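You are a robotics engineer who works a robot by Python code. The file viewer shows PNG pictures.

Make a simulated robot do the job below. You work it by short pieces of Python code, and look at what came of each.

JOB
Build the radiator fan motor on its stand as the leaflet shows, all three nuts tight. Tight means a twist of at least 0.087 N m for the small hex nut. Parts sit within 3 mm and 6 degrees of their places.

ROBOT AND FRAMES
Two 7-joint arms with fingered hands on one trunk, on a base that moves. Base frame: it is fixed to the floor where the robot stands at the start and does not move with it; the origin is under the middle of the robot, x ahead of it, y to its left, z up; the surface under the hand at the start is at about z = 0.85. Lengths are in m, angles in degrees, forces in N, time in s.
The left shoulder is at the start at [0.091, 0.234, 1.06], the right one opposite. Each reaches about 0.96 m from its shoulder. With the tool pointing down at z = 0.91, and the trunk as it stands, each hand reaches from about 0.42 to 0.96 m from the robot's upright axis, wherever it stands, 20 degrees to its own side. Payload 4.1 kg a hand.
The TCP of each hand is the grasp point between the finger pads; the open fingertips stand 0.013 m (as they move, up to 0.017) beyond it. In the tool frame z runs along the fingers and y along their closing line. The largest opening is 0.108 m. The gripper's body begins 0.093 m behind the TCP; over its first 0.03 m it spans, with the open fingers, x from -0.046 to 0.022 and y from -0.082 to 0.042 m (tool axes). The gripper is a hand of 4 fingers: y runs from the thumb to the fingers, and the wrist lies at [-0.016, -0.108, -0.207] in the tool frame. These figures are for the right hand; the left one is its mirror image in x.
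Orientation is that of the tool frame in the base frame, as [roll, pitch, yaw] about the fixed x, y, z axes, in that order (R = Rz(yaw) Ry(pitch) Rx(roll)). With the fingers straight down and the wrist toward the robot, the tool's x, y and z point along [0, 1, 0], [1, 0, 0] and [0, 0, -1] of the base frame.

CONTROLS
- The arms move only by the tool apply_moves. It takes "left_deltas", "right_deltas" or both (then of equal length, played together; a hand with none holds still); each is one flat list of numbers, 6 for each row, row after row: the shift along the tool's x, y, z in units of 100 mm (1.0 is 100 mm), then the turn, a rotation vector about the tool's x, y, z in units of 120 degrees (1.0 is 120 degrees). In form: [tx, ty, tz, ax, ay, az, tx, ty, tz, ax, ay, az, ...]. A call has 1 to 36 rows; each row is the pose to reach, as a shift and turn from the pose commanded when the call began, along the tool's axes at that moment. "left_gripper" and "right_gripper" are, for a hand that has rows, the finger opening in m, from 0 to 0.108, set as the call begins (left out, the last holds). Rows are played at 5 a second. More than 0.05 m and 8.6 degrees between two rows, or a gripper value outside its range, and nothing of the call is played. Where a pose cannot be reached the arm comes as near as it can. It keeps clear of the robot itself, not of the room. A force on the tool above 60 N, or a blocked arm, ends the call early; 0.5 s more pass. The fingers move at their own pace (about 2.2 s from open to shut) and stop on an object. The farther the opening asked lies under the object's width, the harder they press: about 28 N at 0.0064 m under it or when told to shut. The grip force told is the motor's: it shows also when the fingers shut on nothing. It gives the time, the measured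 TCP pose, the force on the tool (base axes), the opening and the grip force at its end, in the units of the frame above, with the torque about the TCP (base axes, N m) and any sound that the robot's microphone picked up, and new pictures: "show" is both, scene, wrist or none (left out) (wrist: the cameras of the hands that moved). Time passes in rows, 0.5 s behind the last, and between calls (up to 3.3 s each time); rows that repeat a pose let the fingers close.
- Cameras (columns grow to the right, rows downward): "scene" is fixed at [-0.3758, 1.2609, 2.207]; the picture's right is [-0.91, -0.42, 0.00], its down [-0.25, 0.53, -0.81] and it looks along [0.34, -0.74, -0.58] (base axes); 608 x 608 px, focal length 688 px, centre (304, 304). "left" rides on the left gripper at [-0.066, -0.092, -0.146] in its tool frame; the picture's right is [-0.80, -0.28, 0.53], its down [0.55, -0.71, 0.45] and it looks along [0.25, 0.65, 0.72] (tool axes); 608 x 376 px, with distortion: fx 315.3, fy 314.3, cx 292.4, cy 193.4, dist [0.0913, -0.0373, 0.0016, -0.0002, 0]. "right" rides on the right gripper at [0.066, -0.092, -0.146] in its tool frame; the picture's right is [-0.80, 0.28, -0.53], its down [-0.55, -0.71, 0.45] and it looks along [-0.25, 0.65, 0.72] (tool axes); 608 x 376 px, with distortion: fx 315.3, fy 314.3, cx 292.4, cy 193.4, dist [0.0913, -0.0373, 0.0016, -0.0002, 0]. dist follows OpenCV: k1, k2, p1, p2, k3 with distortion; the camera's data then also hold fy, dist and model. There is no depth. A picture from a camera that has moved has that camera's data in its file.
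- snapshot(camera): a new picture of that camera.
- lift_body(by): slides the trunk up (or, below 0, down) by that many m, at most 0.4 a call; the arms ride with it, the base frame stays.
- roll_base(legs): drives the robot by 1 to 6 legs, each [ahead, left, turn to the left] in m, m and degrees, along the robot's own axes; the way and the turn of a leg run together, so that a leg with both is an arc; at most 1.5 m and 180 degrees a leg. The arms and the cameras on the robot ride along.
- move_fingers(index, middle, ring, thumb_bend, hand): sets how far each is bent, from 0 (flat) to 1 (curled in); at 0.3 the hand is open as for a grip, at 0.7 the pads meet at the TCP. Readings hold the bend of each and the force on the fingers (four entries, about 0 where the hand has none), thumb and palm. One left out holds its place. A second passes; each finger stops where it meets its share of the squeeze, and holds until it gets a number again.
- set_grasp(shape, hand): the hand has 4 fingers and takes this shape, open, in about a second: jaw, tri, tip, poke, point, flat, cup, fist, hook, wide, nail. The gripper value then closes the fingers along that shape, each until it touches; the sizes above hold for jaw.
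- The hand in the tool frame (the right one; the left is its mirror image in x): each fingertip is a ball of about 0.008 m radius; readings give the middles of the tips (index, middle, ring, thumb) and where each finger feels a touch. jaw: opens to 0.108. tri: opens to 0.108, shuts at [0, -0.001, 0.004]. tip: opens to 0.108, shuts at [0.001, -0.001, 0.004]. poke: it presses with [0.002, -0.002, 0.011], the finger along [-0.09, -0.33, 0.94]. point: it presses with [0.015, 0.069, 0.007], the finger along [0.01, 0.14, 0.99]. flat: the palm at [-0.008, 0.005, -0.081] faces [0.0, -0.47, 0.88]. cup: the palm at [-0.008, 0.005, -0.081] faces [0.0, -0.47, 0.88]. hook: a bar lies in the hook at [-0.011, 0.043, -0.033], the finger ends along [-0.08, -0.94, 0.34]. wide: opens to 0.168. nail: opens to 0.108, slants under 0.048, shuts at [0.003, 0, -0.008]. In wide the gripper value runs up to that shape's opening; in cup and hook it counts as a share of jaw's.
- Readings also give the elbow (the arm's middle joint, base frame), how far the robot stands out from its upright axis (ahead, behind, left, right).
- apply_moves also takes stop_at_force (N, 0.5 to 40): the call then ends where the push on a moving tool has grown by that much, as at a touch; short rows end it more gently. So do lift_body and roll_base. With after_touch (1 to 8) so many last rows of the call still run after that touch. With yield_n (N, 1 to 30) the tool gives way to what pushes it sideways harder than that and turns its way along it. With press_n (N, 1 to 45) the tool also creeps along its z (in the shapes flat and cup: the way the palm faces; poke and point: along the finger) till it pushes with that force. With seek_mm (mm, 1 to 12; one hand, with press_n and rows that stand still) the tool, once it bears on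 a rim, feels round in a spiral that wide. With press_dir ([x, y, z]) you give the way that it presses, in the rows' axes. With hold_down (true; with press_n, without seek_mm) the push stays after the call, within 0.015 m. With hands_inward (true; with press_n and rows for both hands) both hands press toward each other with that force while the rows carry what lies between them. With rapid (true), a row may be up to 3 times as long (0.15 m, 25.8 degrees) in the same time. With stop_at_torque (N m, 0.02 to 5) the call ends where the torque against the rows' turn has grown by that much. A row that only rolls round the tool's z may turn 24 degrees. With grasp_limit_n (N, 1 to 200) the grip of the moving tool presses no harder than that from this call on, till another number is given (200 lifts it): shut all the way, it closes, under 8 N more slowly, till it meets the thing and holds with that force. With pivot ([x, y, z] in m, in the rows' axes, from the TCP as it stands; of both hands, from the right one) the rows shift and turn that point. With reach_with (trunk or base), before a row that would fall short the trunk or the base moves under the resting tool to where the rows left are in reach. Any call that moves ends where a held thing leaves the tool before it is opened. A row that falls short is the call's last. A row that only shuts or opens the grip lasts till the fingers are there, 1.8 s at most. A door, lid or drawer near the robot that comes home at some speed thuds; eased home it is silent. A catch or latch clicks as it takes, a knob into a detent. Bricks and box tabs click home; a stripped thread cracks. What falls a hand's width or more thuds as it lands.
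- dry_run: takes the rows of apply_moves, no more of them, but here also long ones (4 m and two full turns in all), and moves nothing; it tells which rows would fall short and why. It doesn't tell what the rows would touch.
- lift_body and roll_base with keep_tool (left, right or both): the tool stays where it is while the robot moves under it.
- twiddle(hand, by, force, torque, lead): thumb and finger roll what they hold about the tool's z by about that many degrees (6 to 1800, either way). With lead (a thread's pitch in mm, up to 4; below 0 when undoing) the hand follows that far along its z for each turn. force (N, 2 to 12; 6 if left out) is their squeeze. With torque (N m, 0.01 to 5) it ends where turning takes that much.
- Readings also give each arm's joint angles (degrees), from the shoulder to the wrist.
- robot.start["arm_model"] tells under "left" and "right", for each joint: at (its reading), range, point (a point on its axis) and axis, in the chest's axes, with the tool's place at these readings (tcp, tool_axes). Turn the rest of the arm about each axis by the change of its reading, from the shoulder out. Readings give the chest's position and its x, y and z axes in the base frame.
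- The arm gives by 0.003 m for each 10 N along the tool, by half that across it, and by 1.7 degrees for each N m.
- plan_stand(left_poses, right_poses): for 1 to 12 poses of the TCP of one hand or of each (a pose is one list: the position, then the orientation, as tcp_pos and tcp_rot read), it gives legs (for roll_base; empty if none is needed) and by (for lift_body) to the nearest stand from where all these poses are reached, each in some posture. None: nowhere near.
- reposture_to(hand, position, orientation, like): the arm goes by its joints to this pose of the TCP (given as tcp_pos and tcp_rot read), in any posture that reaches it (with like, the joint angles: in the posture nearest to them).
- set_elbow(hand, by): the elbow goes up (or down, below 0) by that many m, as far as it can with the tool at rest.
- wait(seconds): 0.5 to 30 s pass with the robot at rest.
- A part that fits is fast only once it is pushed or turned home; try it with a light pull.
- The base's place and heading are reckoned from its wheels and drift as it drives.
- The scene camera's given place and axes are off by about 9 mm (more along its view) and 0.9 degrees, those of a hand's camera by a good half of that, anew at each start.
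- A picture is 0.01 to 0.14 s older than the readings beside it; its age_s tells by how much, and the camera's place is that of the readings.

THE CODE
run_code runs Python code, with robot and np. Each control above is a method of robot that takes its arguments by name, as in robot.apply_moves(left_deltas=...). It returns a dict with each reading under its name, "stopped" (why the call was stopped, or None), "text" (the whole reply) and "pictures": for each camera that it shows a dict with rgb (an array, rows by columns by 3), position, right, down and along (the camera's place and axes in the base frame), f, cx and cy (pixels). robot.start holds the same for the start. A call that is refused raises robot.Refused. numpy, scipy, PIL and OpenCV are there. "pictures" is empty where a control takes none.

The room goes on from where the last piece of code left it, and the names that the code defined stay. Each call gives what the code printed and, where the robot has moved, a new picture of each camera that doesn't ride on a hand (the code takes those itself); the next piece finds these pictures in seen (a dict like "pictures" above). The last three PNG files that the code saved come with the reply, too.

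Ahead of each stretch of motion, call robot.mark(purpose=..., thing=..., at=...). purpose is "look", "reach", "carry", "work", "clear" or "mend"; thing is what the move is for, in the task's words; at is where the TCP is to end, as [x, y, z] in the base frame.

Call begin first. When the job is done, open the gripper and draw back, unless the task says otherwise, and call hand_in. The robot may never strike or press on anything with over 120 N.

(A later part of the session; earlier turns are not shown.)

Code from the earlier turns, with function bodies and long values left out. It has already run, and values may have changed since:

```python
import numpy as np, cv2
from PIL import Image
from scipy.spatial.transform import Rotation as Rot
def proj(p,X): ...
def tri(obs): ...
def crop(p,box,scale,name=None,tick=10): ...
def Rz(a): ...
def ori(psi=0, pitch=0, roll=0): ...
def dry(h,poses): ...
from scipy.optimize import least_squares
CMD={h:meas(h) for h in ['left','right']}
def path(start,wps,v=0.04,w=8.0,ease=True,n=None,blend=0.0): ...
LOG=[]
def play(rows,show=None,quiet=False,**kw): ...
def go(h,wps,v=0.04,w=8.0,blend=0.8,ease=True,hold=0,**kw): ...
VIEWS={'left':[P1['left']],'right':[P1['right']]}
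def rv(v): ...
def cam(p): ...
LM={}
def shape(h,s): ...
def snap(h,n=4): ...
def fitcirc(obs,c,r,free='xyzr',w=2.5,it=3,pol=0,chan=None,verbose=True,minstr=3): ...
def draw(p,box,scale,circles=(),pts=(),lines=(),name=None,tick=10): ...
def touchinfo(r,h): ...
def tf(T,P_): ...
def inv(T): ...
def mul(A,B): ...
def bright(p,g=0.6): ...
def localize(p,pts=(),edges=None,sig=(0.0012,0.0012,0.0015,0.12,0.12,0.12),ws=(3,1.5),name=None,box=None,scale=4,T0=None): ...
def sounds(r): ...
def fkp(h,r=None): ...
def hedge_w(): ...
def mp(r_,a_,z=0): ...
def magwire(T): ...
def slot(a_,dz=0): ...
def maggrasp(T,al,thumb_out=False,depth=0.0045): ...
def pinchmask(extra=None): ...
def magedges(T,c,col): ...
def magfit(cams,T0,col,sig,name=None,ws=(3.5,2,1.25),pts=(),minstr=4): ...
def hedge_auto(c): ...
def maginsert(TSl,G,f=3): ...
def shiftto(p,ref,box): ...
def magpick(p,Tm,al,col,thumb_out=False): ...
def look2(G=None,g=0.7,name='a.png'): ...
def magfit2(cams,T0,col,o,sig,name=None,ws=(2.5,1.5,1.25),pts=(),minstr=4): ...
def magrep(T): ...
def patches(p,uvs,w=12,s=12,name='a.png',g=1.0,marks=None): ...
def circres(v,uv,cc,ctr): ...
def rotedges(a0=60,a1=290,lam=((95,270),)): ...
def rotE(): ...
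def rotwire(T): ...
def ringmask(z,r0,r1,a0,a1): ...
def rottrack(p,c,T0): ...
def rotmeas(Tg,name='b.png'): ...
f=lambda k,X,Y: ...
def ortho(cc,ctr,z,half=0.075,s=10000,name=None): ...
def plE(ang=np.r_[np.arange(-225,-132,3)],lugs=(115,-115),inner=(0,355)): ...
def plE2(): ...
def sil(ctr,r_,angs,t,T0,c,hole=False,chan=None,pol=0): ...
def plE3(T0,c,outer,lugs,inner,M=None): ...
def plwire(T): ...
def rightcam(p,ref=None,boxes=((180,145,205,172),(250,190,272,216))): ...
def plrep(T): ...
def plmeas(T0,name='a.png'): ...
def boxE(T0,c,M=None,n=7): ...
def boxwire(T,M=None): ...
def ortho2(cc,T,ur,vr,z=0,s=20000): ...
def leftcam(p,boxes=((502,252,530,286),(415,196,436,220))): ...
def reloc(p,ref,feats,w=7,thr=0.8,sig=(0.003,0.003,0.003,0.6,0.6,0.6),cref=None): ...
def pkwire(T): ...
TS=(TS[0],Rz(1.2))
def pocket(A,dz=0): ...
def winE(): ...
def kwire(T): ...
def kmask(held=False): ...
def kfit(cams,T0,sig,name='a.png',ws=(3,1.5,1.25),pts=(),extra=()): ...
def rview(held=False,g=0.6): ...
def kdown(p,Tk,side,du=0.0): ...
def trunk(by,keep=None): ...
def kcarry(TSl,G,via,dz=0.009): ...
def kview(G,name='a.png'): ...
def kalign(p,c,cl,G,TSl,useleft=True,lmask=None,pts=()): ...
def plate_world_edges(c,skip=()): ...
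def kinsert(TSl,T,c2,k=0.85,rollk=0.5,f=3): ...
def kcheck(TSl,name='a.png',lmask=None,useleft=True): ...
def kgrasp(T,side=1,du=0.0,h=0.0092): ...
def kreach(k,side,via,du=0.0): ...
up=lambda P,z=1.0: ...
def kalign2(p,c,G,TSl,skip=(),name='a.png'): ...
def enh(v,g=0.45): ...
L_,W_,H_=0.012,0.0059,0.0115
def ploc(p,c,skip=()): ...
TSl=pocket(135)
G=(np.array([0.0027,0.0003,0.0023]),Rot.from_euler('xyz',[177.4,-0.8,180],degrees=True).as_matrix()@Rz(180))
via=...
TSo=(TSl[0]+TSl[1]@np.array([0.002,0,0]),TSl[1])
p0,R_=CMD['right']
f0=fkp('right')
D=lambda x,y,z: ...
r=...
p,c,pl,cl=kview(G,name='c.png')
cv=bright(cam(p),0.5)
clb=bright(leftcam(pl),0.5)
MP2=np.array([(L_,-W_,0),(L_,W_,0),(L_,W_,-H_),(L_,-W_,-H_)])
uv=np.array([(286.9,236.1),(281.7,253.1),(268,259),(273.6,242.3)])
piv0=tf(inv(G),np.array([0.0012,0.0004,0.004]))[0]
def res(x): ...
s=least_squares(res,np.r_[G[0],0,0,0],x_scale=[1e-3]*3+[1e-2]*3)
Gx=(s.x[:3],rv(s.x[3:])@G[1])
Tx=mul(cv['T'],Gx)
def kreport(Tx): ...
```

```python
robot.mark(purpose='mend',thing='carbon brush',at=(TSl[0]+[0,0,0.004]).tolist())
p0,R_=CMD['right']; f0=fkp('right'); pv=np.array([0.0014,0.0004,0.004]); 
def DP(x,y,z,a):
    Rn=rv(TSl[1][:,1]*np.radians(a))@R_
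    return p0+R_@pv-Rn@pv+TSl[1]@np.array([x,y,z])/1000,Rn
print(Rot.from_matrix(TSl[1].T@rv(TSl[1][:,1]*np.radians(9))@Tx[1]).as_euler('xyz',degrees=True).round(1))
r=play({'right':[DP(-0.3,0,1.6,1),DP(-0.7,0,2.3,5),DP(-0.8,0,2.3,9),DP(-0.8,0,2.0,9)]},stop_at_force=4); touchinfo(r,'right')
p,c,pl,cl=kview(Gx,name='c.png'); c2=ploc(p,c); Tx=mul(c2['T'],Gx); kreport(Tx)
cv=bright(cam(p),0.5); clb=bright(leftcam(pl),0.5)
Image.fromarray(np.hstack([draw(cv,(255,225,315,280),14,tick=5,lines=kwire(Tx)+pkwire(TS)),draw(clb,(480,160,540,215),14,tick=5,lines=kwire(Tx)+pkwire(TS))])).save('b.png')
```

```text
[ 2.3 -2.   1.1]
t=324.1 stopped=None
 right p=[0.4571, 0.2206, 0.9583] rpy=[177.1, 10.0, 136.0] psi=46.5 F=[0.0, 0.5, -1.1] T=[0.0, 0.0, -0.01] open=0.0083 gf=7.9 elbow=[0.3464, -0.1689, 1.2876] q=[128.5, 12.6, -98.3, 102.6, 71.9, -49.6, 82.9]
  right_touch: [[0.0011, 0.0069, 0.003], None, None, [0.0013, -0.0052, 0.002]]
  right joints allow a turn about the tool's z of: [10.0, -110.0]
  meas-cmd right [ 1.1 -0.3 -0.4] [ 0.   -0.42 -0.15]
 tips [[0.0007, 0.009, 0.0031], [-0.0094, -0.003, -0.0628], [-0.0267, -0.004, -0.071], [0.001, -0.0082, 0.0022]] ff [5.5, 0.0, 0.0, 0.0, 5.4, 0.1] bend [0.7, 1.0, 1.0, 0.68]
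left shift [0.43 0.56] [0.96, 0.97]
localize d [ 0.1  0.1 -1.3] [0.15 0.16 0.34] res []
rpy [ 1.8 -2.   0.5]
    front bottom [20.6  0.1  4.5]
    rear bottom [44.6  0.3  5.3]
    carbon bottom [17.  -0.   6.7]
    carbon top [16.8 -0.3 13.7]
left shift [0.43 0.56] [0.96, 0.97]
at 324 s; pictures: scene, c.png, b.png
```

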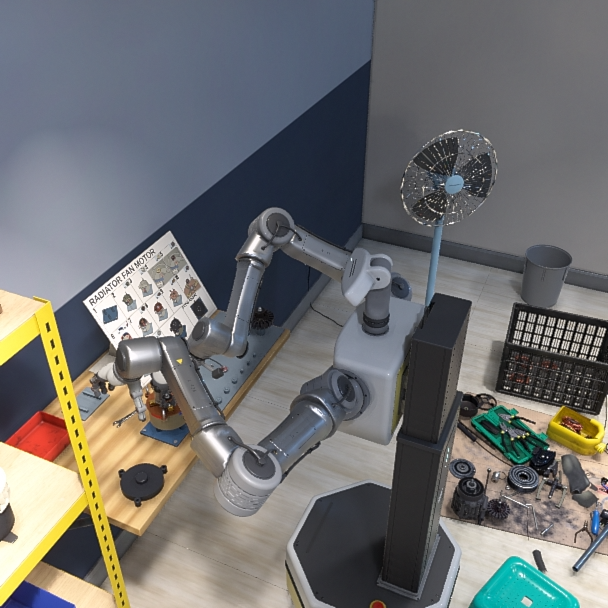

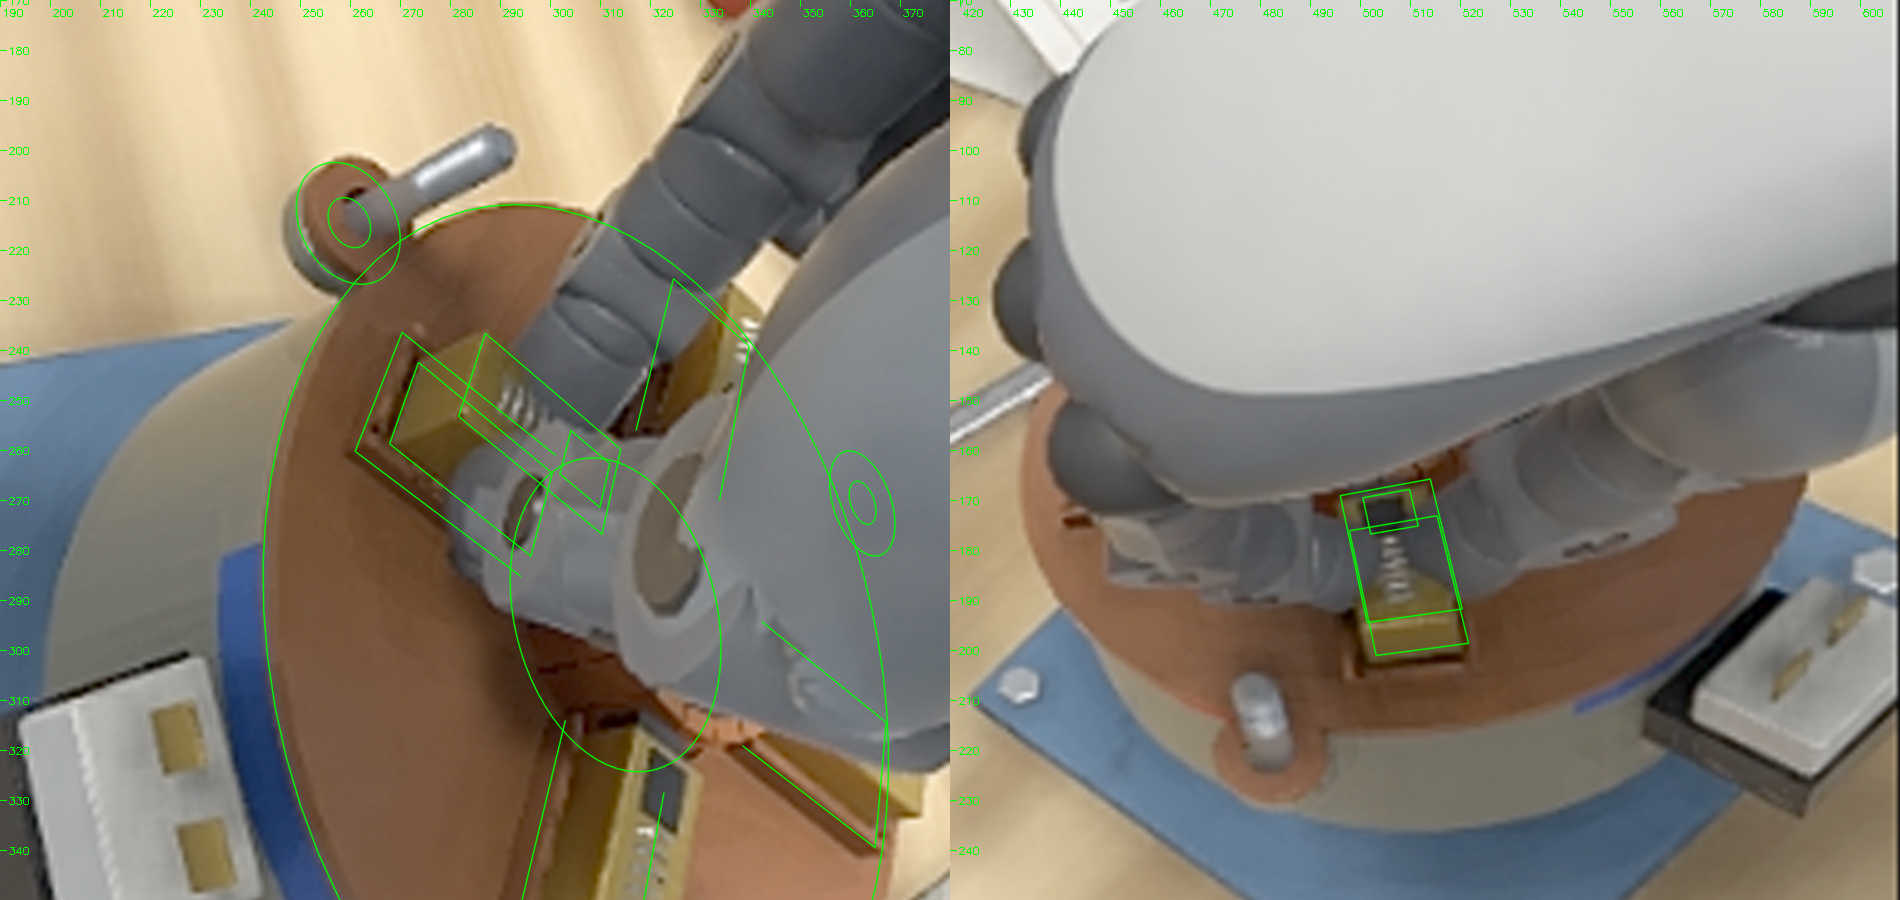

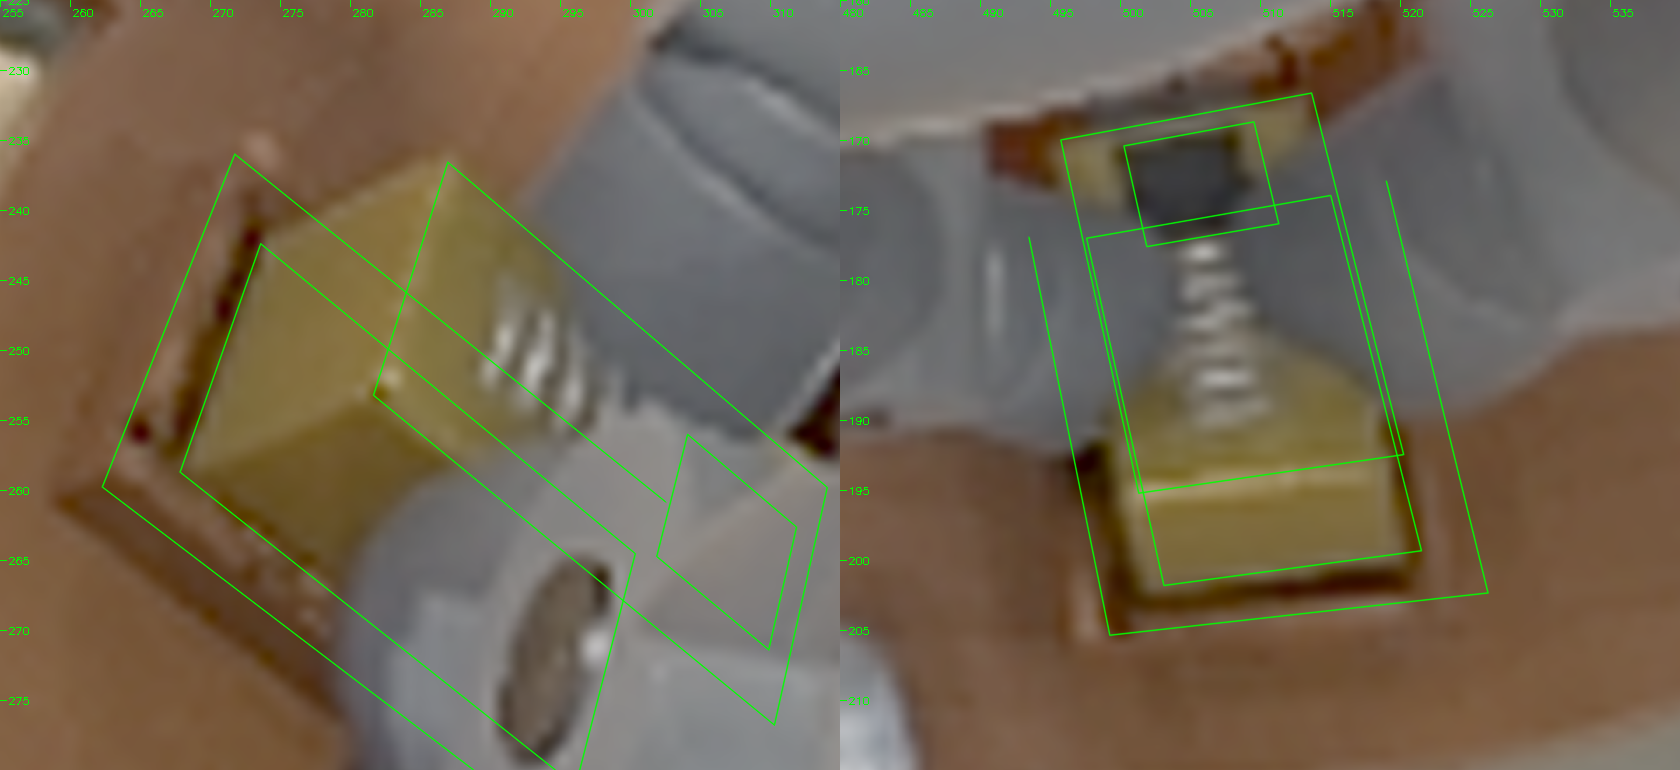

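```python
p0,R_=CMD['right']; f0=fkp('right'); D=lambda x,y,z:p0+TSl[1]@np.array([x,y,z])/1000
r=play({'right':[(D(*v),R_) for v in ((0.2,0,-1.2),(0.2,0,-2.4))]},stop_at_force=2.5); touchinfo(r,'right')
p,c=rview(True); c2=ploc(p,c); Tx=mul(c2['T'],Gx); kreport(Tx)
robot.mark(purpose='clear',thing='carbon brush',at=(CMD['right'][0]+[0,0,0.001]).tolist())
p0,R_=CMD['right']
r=play({'right':[(p0,R_),(p0+[0,0,0.001],R_)]},right_gripper=0.019); touchinfo(r,'right'); sounds(r)
p,c=rview(False); c2=ploc(p,c); pl=snap('left')
cv=bright(cam(p),0.5); clb=bright(leftcam(pl),0.5)
Image.fromarray(np.hstack([draw(cv,(255,228,320,288),13,tick=5,lines=kwire(TSl)+pkwire(TS)),draw(clb,(475,157,540,217),13,tick=5,lines=kwire(TSl)+pkwire(TS))])).save('b.png')
```

```text
CMD reset to measured
t=325.3 stopped=stopped in row 2 (right hand): the force on the tool changed by as much as was asked; the commanded pose now lies on the row's line, as far along as the tool got
 right p=[0.4563, 0.2206, 0.9574] rpy=[177.1, 10.0, 136.0] psi=46.5 F=[-0.9, 0.1, 0.5] T=[0.01, 0.0, -0.02] open=0.0094 gf=8.1 elbow=[0.3443, -0.1736, 1.2883] q=[128.4, 12.6, -98.3, 102.6, 71.7, -49.7, 83.0]
  right_touch: [[0.0009, 0.008, 0.0031], None, None, [0.0022, -0.0049, 0.0023]]
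  right joints allow a turn about the tool's z of: [20.0, -110.0]
  stopped in row 2 (right hand): the force on the tool changed by as much as was asked; the commanded pose now lies on the row's line, as far along as the tool got
  meas-cmd right [0. 0. 0.] [0. 0. 0.]
 tips [[0.0007, 0.009, 0.0031], [-0.0094, -0.003, -0.0628], [-0.0267, -0.004, -0.071], [0.001, -0.0082, 0.0022]] ff [5.6, 0.1, 0.1, 0.1, 5.3, 0.0] bend [0.7, 1.0, 1.0, 0.68]
localize d [ 0.6  0.9 -1.9] [ 0.16  0.12 -0.13] res []
rpy [ 1.8 -2.   0. ]
    front bottom [21.3 -0.5  3.2]
    rear bottom [45.2 -0.5  4.1]
    carbon bottom [17.7 -0.6  5.4]
    carbon top [17.4 -0.8 12.4]
t=327.2 stopped=None
 right p=[0.4563, 0.2222, 0.9573] rpy=[177.1, 10.0, 136.0] psi=46.5 F=[-1.2, 0.5, -0.3] T=[0.0, 0.02, 0.02] open=0.0175 gf=0.0 elbow=[0.3443, -0.1736, 1.2883] q=[128.5, 12.6, -98.2, 102.7, 71.8, -49.8, 83.1]
  right joints allow a turn about the tool's z of: [20.0, -110.0]
  meas-cmd right [ 0.   1.6 -1.1] [0. 0. 0.]
 tips [[0.0003, 0.0169, 0.004], [-0.0101, -0.0042, -0.0534], [-0.027, -0.0086, -0.0597], [-0.0002, -0.0175, 0.0029]] ff [0.0, 0.0, 0.0, 0.1, 0.1, 0.1] bend [0.62, 0.94, 0.95, 0.64]
localize d [ 0.2 -0.5 -1.2] [ 0.24  0.15 -0.01] res []
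left shift [0.16 0.27] [0.95, 0.99]
at 327 s; pictures: scene, b.png
```

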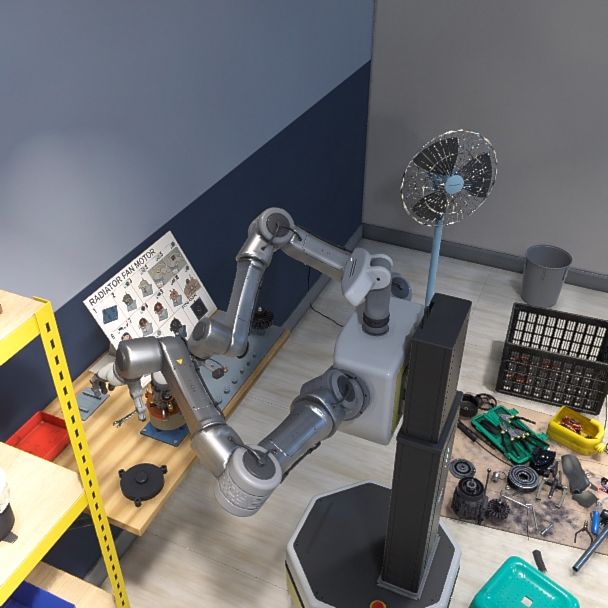

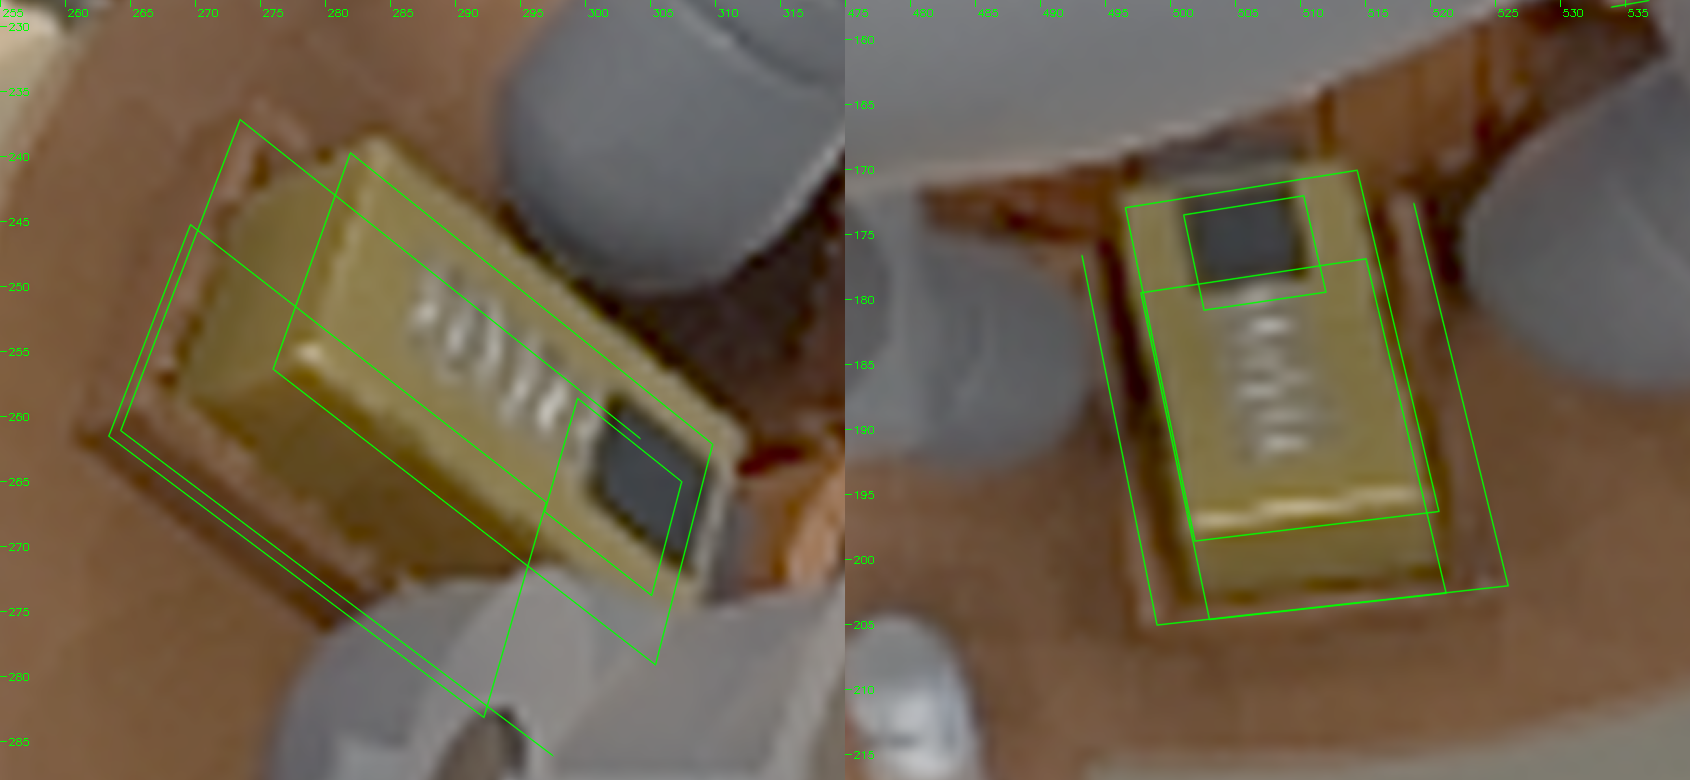

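```python
p0,R_=CMD['right']; tgt=np.array([0.475,0.15,1.012])
robot.mark(purpose='reach',thing='second bearing',at=[0.455,-0.0435,0.86])
r=go('right',[(p0+[0,0,0.02],R_),(np.array([0.458,0.212,1.0]),ori(52,2)),(tgt,ori(72,0))],v=0.035,blend=0.6)
shape('right','nail')
p=snap('right'); pl=snap('left'); clb=bright(leftcam(pl),0.6); cv=bright(cam(p),0.6)
Wb=[l for A in (45,135,-135,-45) for l in kwire(pocket(A,0.001))[::2]]
print(len(kwire(pocket(45))))
Image.fromarray(np.hstack([draw(clb,(425,85,605,235),6,lines=Wb),crop(cv,(150,120,330,300),5)])).save('a.png')
Image.fromarray(crop(cv,(0,0,608,376),2,tick=20)).save('b.png')
print([(i,v['reading']['right_tcp_pos'],v['reading']['right_opening']) for i,v in enumerate(VIEWS['right']) if v['reading']['right_shape']=='nail'])
print([(i,v['reading']['right_tcp_pos'],v['reading']['right_opening']) for i,v in enumerate(VIEWS['left']) if v['reading']['right_shape']=='nail'])
```

```text
t=328.9 stopped=None
 right p=[0.4759, 0.1502, 1.0096] rpy=[179.8, -0.4, 162.2] psi=72.2 F=[0.0, -0.1, 1.0] T=[0.01, 0.04, 0.01] open=0.0178 gf=0.1 elbow=[0.3852, -0.2933, 1.2691] q=[118.2, 29.0, -86.6, 103.5, 99.1, -40.9, 31.7]
  right joints allow a turn about the tool's z of: [80.0, -100.0]
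  meas-cmd right [ 0.9  0.2 -2.4] [0.31 0.32 0.2 ]
right nail 0.1026 [[-0.0003, 0.0559, 0.0053], [-0.0089, -0.0047, -0.0508], [-0.027, -0.0086, -0.0597], [-0.0073, -0.0601, 0.0014]] [0.32, 0.93, 0.95, 0.32]
left shift [0.15 0.27] [0.97, 0.98]
3
Traceback (most recent call last):
  File "code220", line 10, in <module>
    print([(i,v['reading']['right_tcp_pos'],v['reading']['right_opening']) for i,v in enumerate(VIEWS['right']) if v['reading']['right_shape']=='nail'])
                                                                                                                   ~~~~~~~~~~~~^^^^^^^^^^^^^^^
KeyError: 'right_shape'
at 330 s; pictures: scene, a.png, b.png
```

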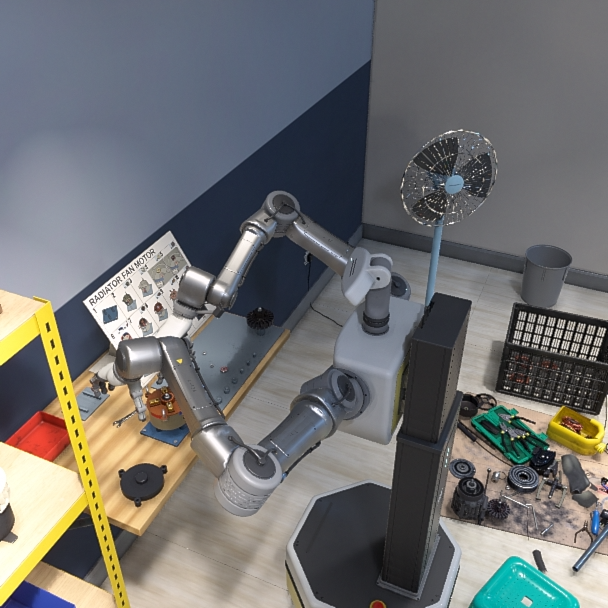

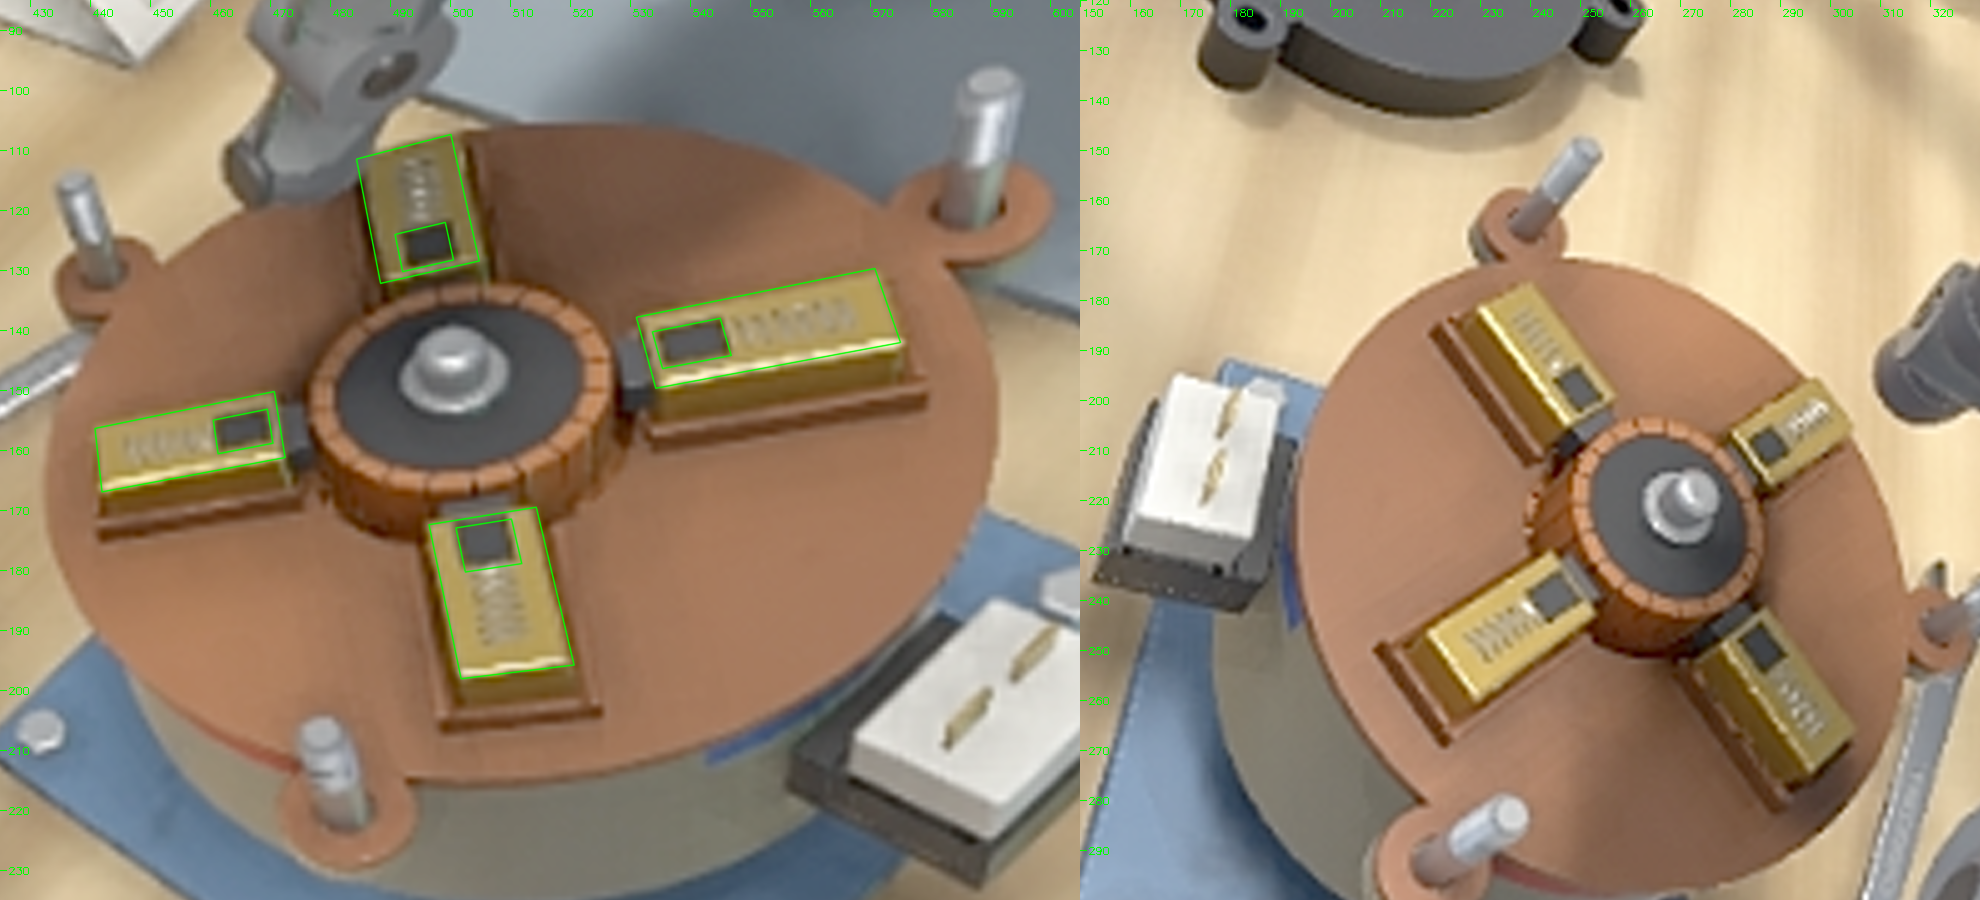

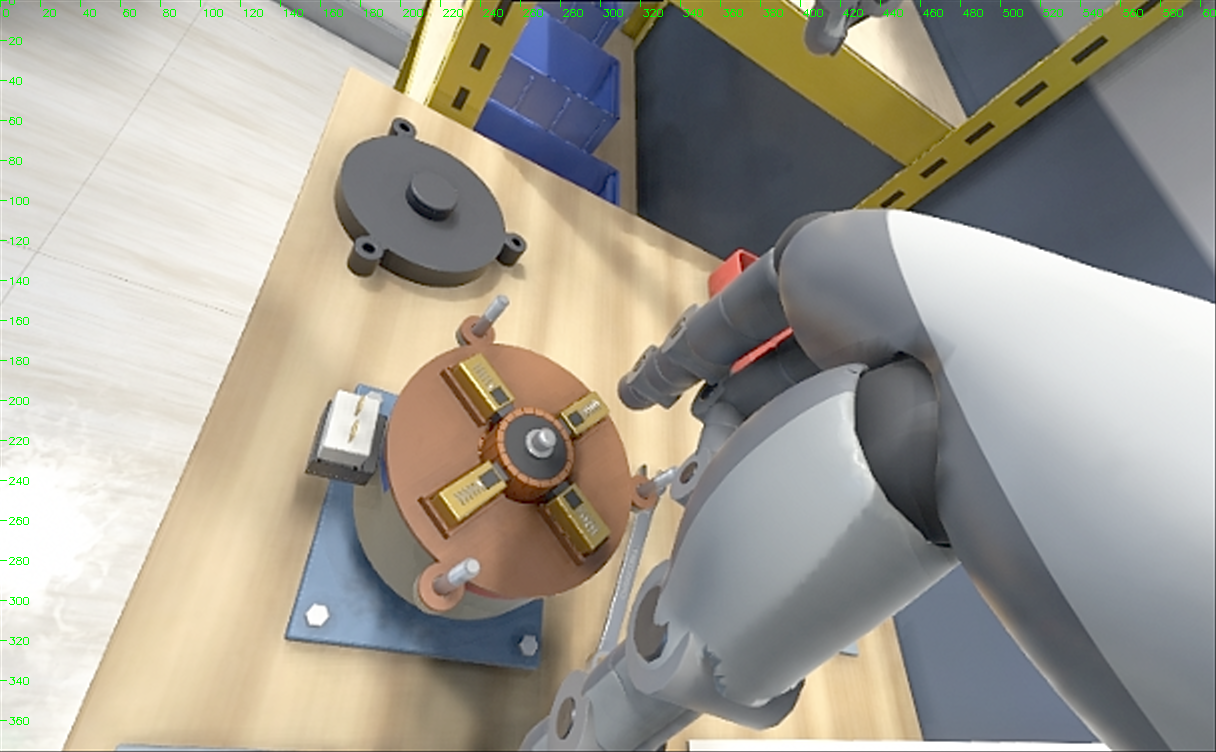

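```python
RB4,LB4=p,pl
for i,r_ in enumerate(LOG):
    if r_.get('right_shape')=='nail': print(i,r_['time_s'],r_['right_tcp_pos'],r_['right_tcp_rot'],r_['right_force'],r_['right_opening'],r_['right_fingertips'][0],r_['right_fingertips'][3],r_.get('right_touch'))
print([(i,v['reading']['time_s']) for i,v in enumerate(VIEWS['right']) if v['reading'].get('right_shape')=='nail'])
print([(i,v['reading']['time_s']) for i,v in enumerate(VIEWS['left']) if v['reading'].get('right_shape')=='nail'])
patches(bright(cam(p),0.7),[proj(cam(p),LM[k]['X'])[0] for k in ('s0','sL','sR','bBL','bBR','bFR')],name='a.png')
print([proj(cam(p),LM[k]['X'])[0].round(1) for k in ('s0','sL','sR','bBL','bBR','bFR')])
Image.fromarray(np.hstack([crop(cv,(245,198,290,243),18,tick=5),crop(clb,(478,125,523,170),18,tick=5)])).save('b.png')
```

```text
22 70.6 [0.5008, -0.0969, 0.8956] [-179.7, -0.3, -180.0] [-0.8, -0.2, -0.2] 0.0322 [0.0006, 0.0218, -0.0082] [-0.0011, -0.0271, -0.0078] None
23 71.8 [0.4981, -0.0947, 0.8619] [179.9, 0.2, 180.0] [-0.5, 0.5, -0.6] 0.032 [0.0012, 0.023, -0.0081] [-0.0009, -0.0239, -0.0096] None
24 73.4 [0.5008, -0.0938, 0.8593] [180.0, 0.0, 144.8] [-0.5, -1.0, 0.1] 0.032 [0.0012, 0.023, -0.0081] [-0.0009, -0.0239, -0.0096] None
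25 74.8 [0.4997, -0.0944, 0.8569] [179.8, 0.1, 145.0] [-0.4, 0.5, 3.7] 0.0317 [0.0007, 0.0212, -0.0074] [-0.0009, -0.0239, -0.0096] [[0.0049, 0.02, -0.0003], None, None, None]
26 77.6 [0.5001, -0.0945, 0.8568] [179.9, 0.0, 144.8] [0.3, 0.0, 3.7] 0.0131 [0.0019, 0.0157, -0.0082] [0.0014, -0.015, -0.0089] [[0.0009, 0.0118, -0.0015], None, None, [-0.0031, -0.0083, -0.0019]]
27 81.4 [0.4038, -0.0178, 0.8776] [180.0, 0.0, -134.9] [0.7, 1.0, -0.2] 0.0124 [0.0031, 0.0145, -0.0064] [0.0014, -0.015, -0.0089] [[-0.0024, 0.0111, -0.0002], None, None, [-0.0032, -0.009, -0.0006]]
28 83.0 [0.4039, -0.0145, 0.8672] [180.0, 0.1, -135.0] [0.2, 0.0, 1.7] 0.0127 [0.0031, 0.0145, -0.0064] [0.0014, -0.015, -0.0089] [[-0.0012, 0.0095, -0.0002], None, None, [-0.0031, -0.0095, -0.0011]]
29 84.7 [0.4033, -0.0149, 0.8675] [180.0, 0.1, -135.0] [-0.8, -1.2, -0.3] 0.0296 [0.0012, 0.023, -0.0066] [0.0002, -0.0229, -0.0092] None
30 85.5 [0.403, -0.0135, 0.8856] [180.0, 0.1, -135.0] [-0.2, -0.1, -0.4] 0.0296 [0.0012, 0.023, -0.0066] [0.0002, -0.0229, -0.0092] None
[(11, 70.6), (12, 71.8), (13, 74.8), (14, 77.6), (15, 81.4), (16, 83.0), (108, 329.8)]
[(14, 70.6), (76, 329.8)]
[array([338.9, 234.1]), array([251.8, 147.3]), array([236.5, 280.4]), array([271.9, 223.2]), array([264.6, 320.3]), array([159.6, 305.4])]
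at 330 s; pictures: a.png, b.png
```

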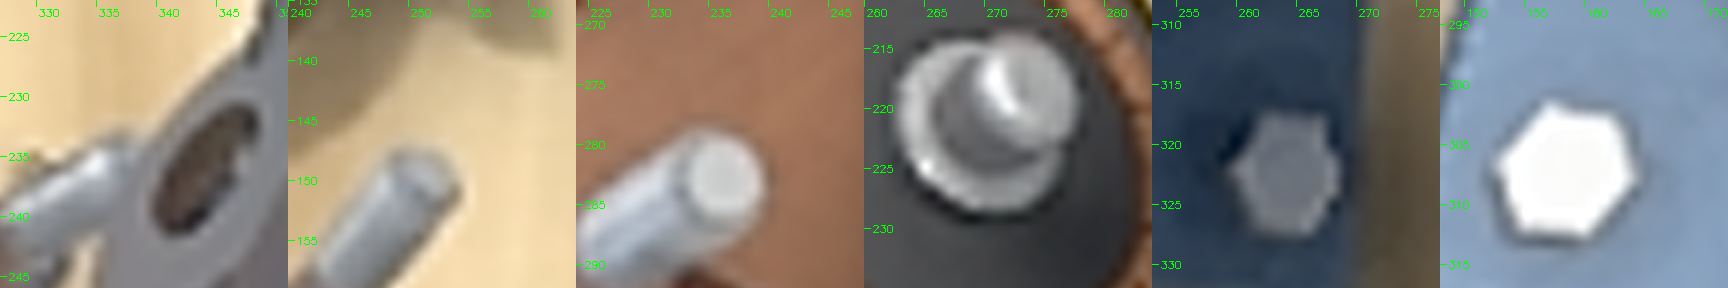

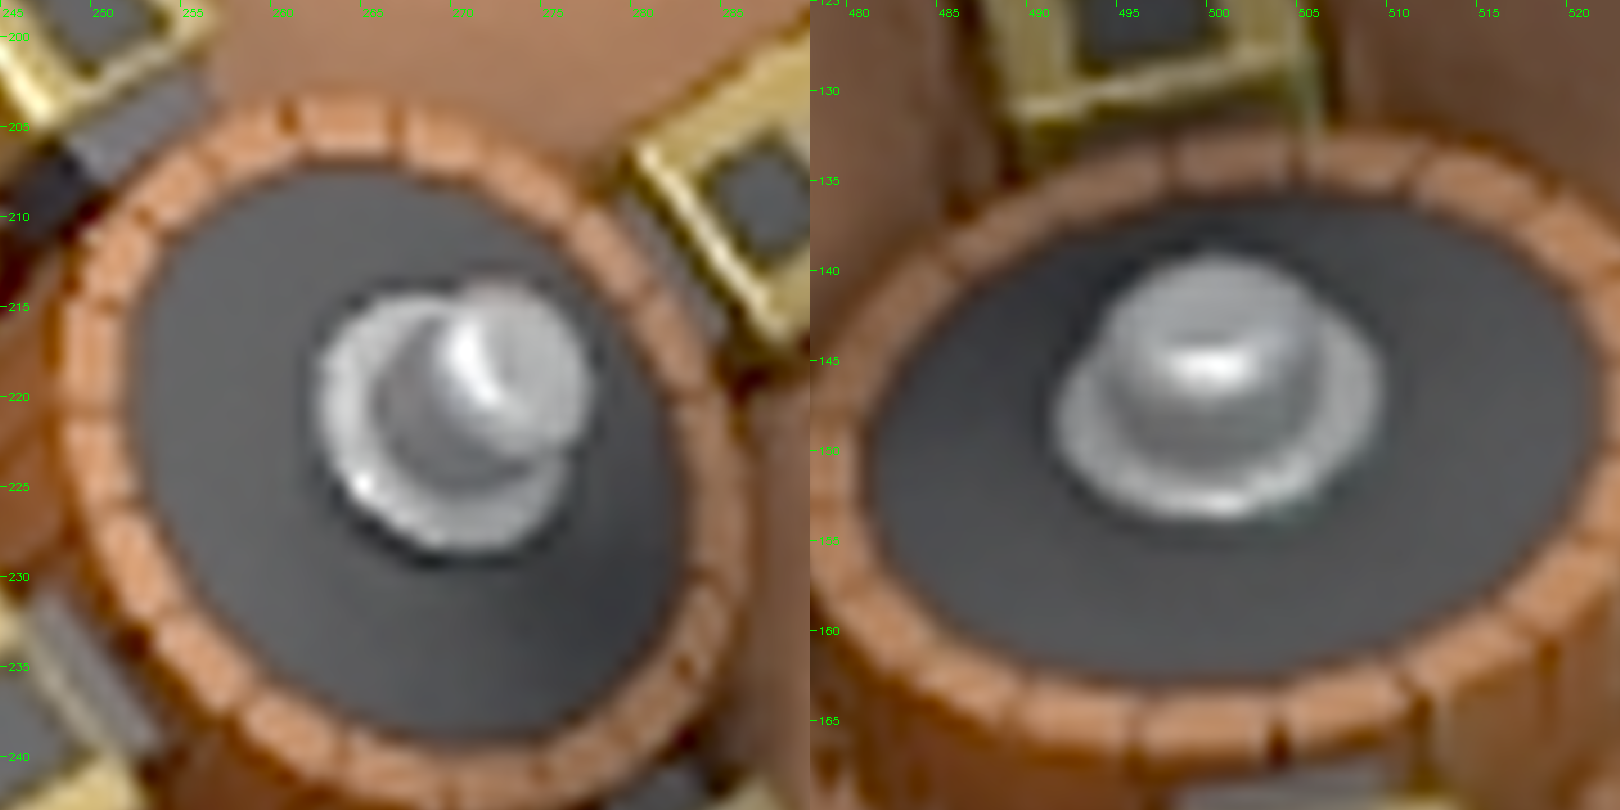

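```python
p.pop('Tfit',None)
cr=localize(p,pts=[('sL',(251.1,149.6)),('sR',(236.2,283.0)),('bBR',(264.4,322.4)),('bFR',(158.6,307.3))],sig=(0.002,0.002,0.002,0.2,0.2,0.2))
cr=bright(cr,0.7); clb=bright(leftcam(pl),0.7)
A_=np.r_[0:360:10]
xi=fitcirc([(cr,A_),(clb,A_)],np.array([0.4803,0.2006,0.9535]),0.0138,chan=(1,0,-1),w=2.5,minstr=8)
Xs,_=tri([(cr,np.array([273.4,218.4])),(clb,np.array([500.0,142.2]))]); print('shaft top',Xs.round(4),_)
Xc,_=tri([(cr,np.array([269.7,221.3])),(clb,np.array([500.6,147.0]))]); print('collar',Xc.round(4),_)
Image.fromarray(np.hstack([draw(q,b,18,tick=5,circles=[xi,tuple(Xs)+(0.0033,),tuple(Xc)+(0.0058,),tuple(Xc)+(0.004,)]) for q,b in ((cr,(245,198,290,243)),(clb,(478,125,523,170)))])).save('b.png')
ims=[]
for i in (12,13,14,15):
    v=VIEWS['right'][i]; ims.append(crop(bright(v,0.6),(240,190,360,330),4))
Image.fromarray(np.hstack(ims)).save('a.png')
```

```text
localize d [-0.3  1.3  0.9] [ 0.1  -0.08 -0.01] res [[0.2, -0.2], [-0.2, -0.0], [-0.3, -0.1], [0.3, 0.3]]
left shift [0.15 0.27] [0.97, 0.98]
circle [0.4793 0.2006 0.9534 0.0137] n [36, 36] med 0.24
shaft top [0.4793 0.2002 0.9632] [array([0.1, 0. ]), array([0.1, 0.1])]
collar [0.4793 0.2005 0.9568] [array([-0.2, -0. ]), array([-0.2, -0.1])]
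at 330 s; pictures: b.png, a.png
```

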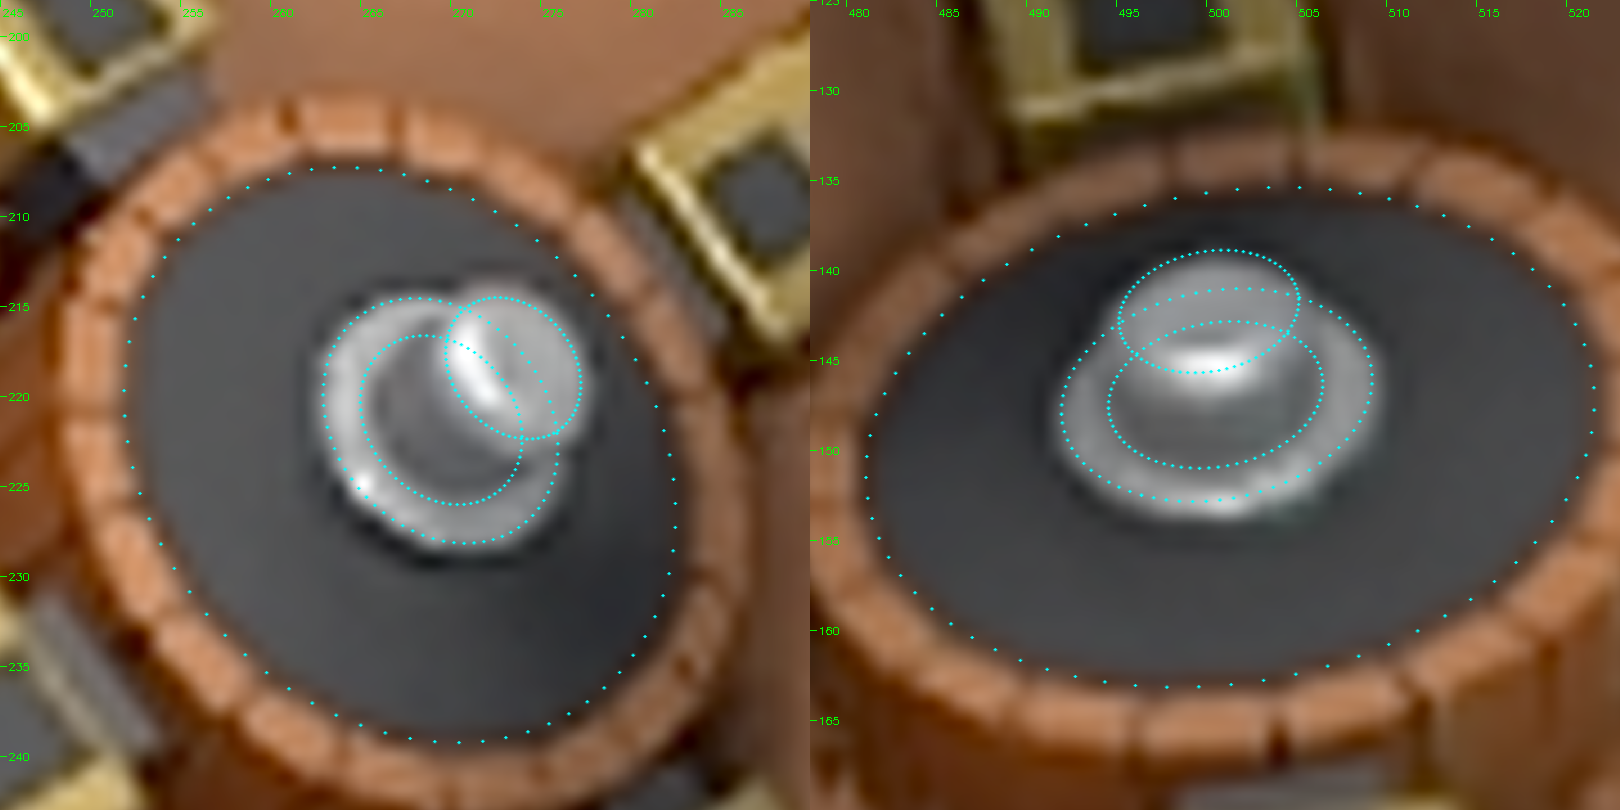

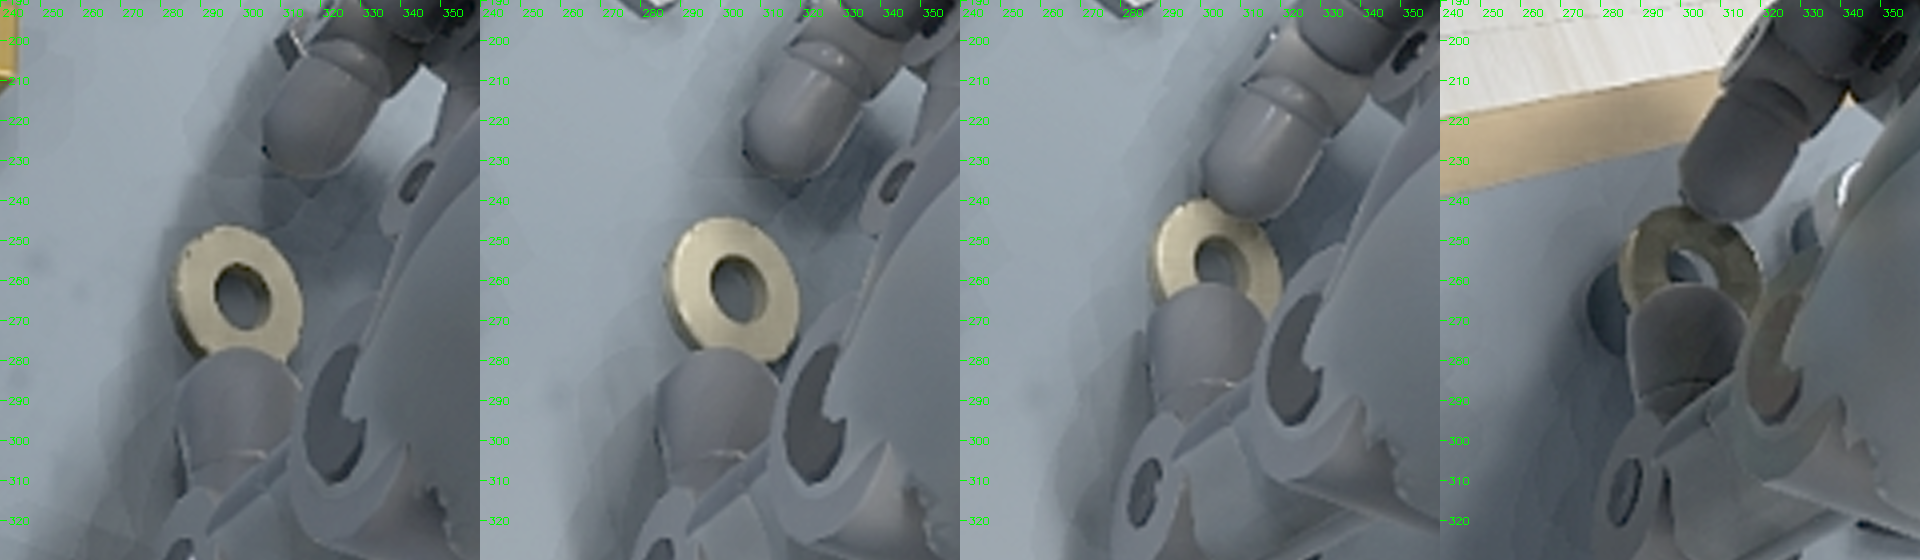

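```python
SH=np.array([0.4793,0.2003,0.9632]); COL=0.9568
B2=np.array([0.455,-0.0435,0.8631]); Rb=ori(100,0); pc_=np.array([0.0005,-0.001,0])
Pb=np.r_[B2[:2],0.860]-Rb@pc_
wps=[(np.array([0.468,0.05,0.995]),ori(86,0)),(Pb+[0,0.006,0.07],Rb),(Pb+[0,0,0.032],Rb)]
ps=path(CMD['right'],wps,0.036,8,blend=0.6)+[(Pb+[0,0,0.025],Rb),(Pb+[0,0,0.022],Rb)]
t=dry('right',ps+[(Pb,Rb)]); print(len(ps),t[:100]); assert t.startswith('every row')
r=play({'right':ps},right_gripper=0.033); touchinfo(r,'right')
p=snap('right'); c=bright(cam(p),0.7)
xb=fitcirc([(c,np.r_[0:360:10])],B2,0.0092,free='xy',chan=(-1,0.5,0.5),w=4,minstr=12)
u=proj(c,xb[:3])[0].round().astype(int)
Image.fromarray(draw(c,(u[0]-50,u[1]-60,u[0]+60,u[1]+40),8,[xb,tuple(xb[:3])+(0.011,),tuple(xb[:3])+(0.004,)])).save('a.png')
```

```text
10 every row is in reach
right fingertips at the last pose, as now bent (base frame): [[0.446, 0.014, 0
t=332.3 stopped=None
 right p=[0.4548, -0.0408, 0.88] rpy=[179.8, -0.3, -170.0] psi=100.0 F=[-0.8, 0.0, -0.1] T=[0.0, 0.01, -0.01] open=0.0331 gf=0.1 elbow=[0.3871, -0.4701, 1.1565] q=[94.7, 50.2, -82.6, 121.5, 108.6, -42.9, -15.8]
  right joints allow a turn about the tool's z of: [160.0, -180.0]
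  meas-cmd right [-0.5  1.6 -2. ] [ 0.14  0.33 -0.  ]
 tips [[0.0014, 0.0221, -0.0072], [-0.0089, -0.0047, -0.0508], [-0.027, -0.0086, -0.0597], [-0.0014, -0.026, -0.0093]] ff [0.0, 0.1, 0.1, 0.0, 0.0, 0.0] bend [0.66, 0.93, 0.95, 0.3]
circle [ 0.4552 -0.0461  0.8631  0.0092] n [31] med 0.28
at 332 s; pictures: scene, a.png
```

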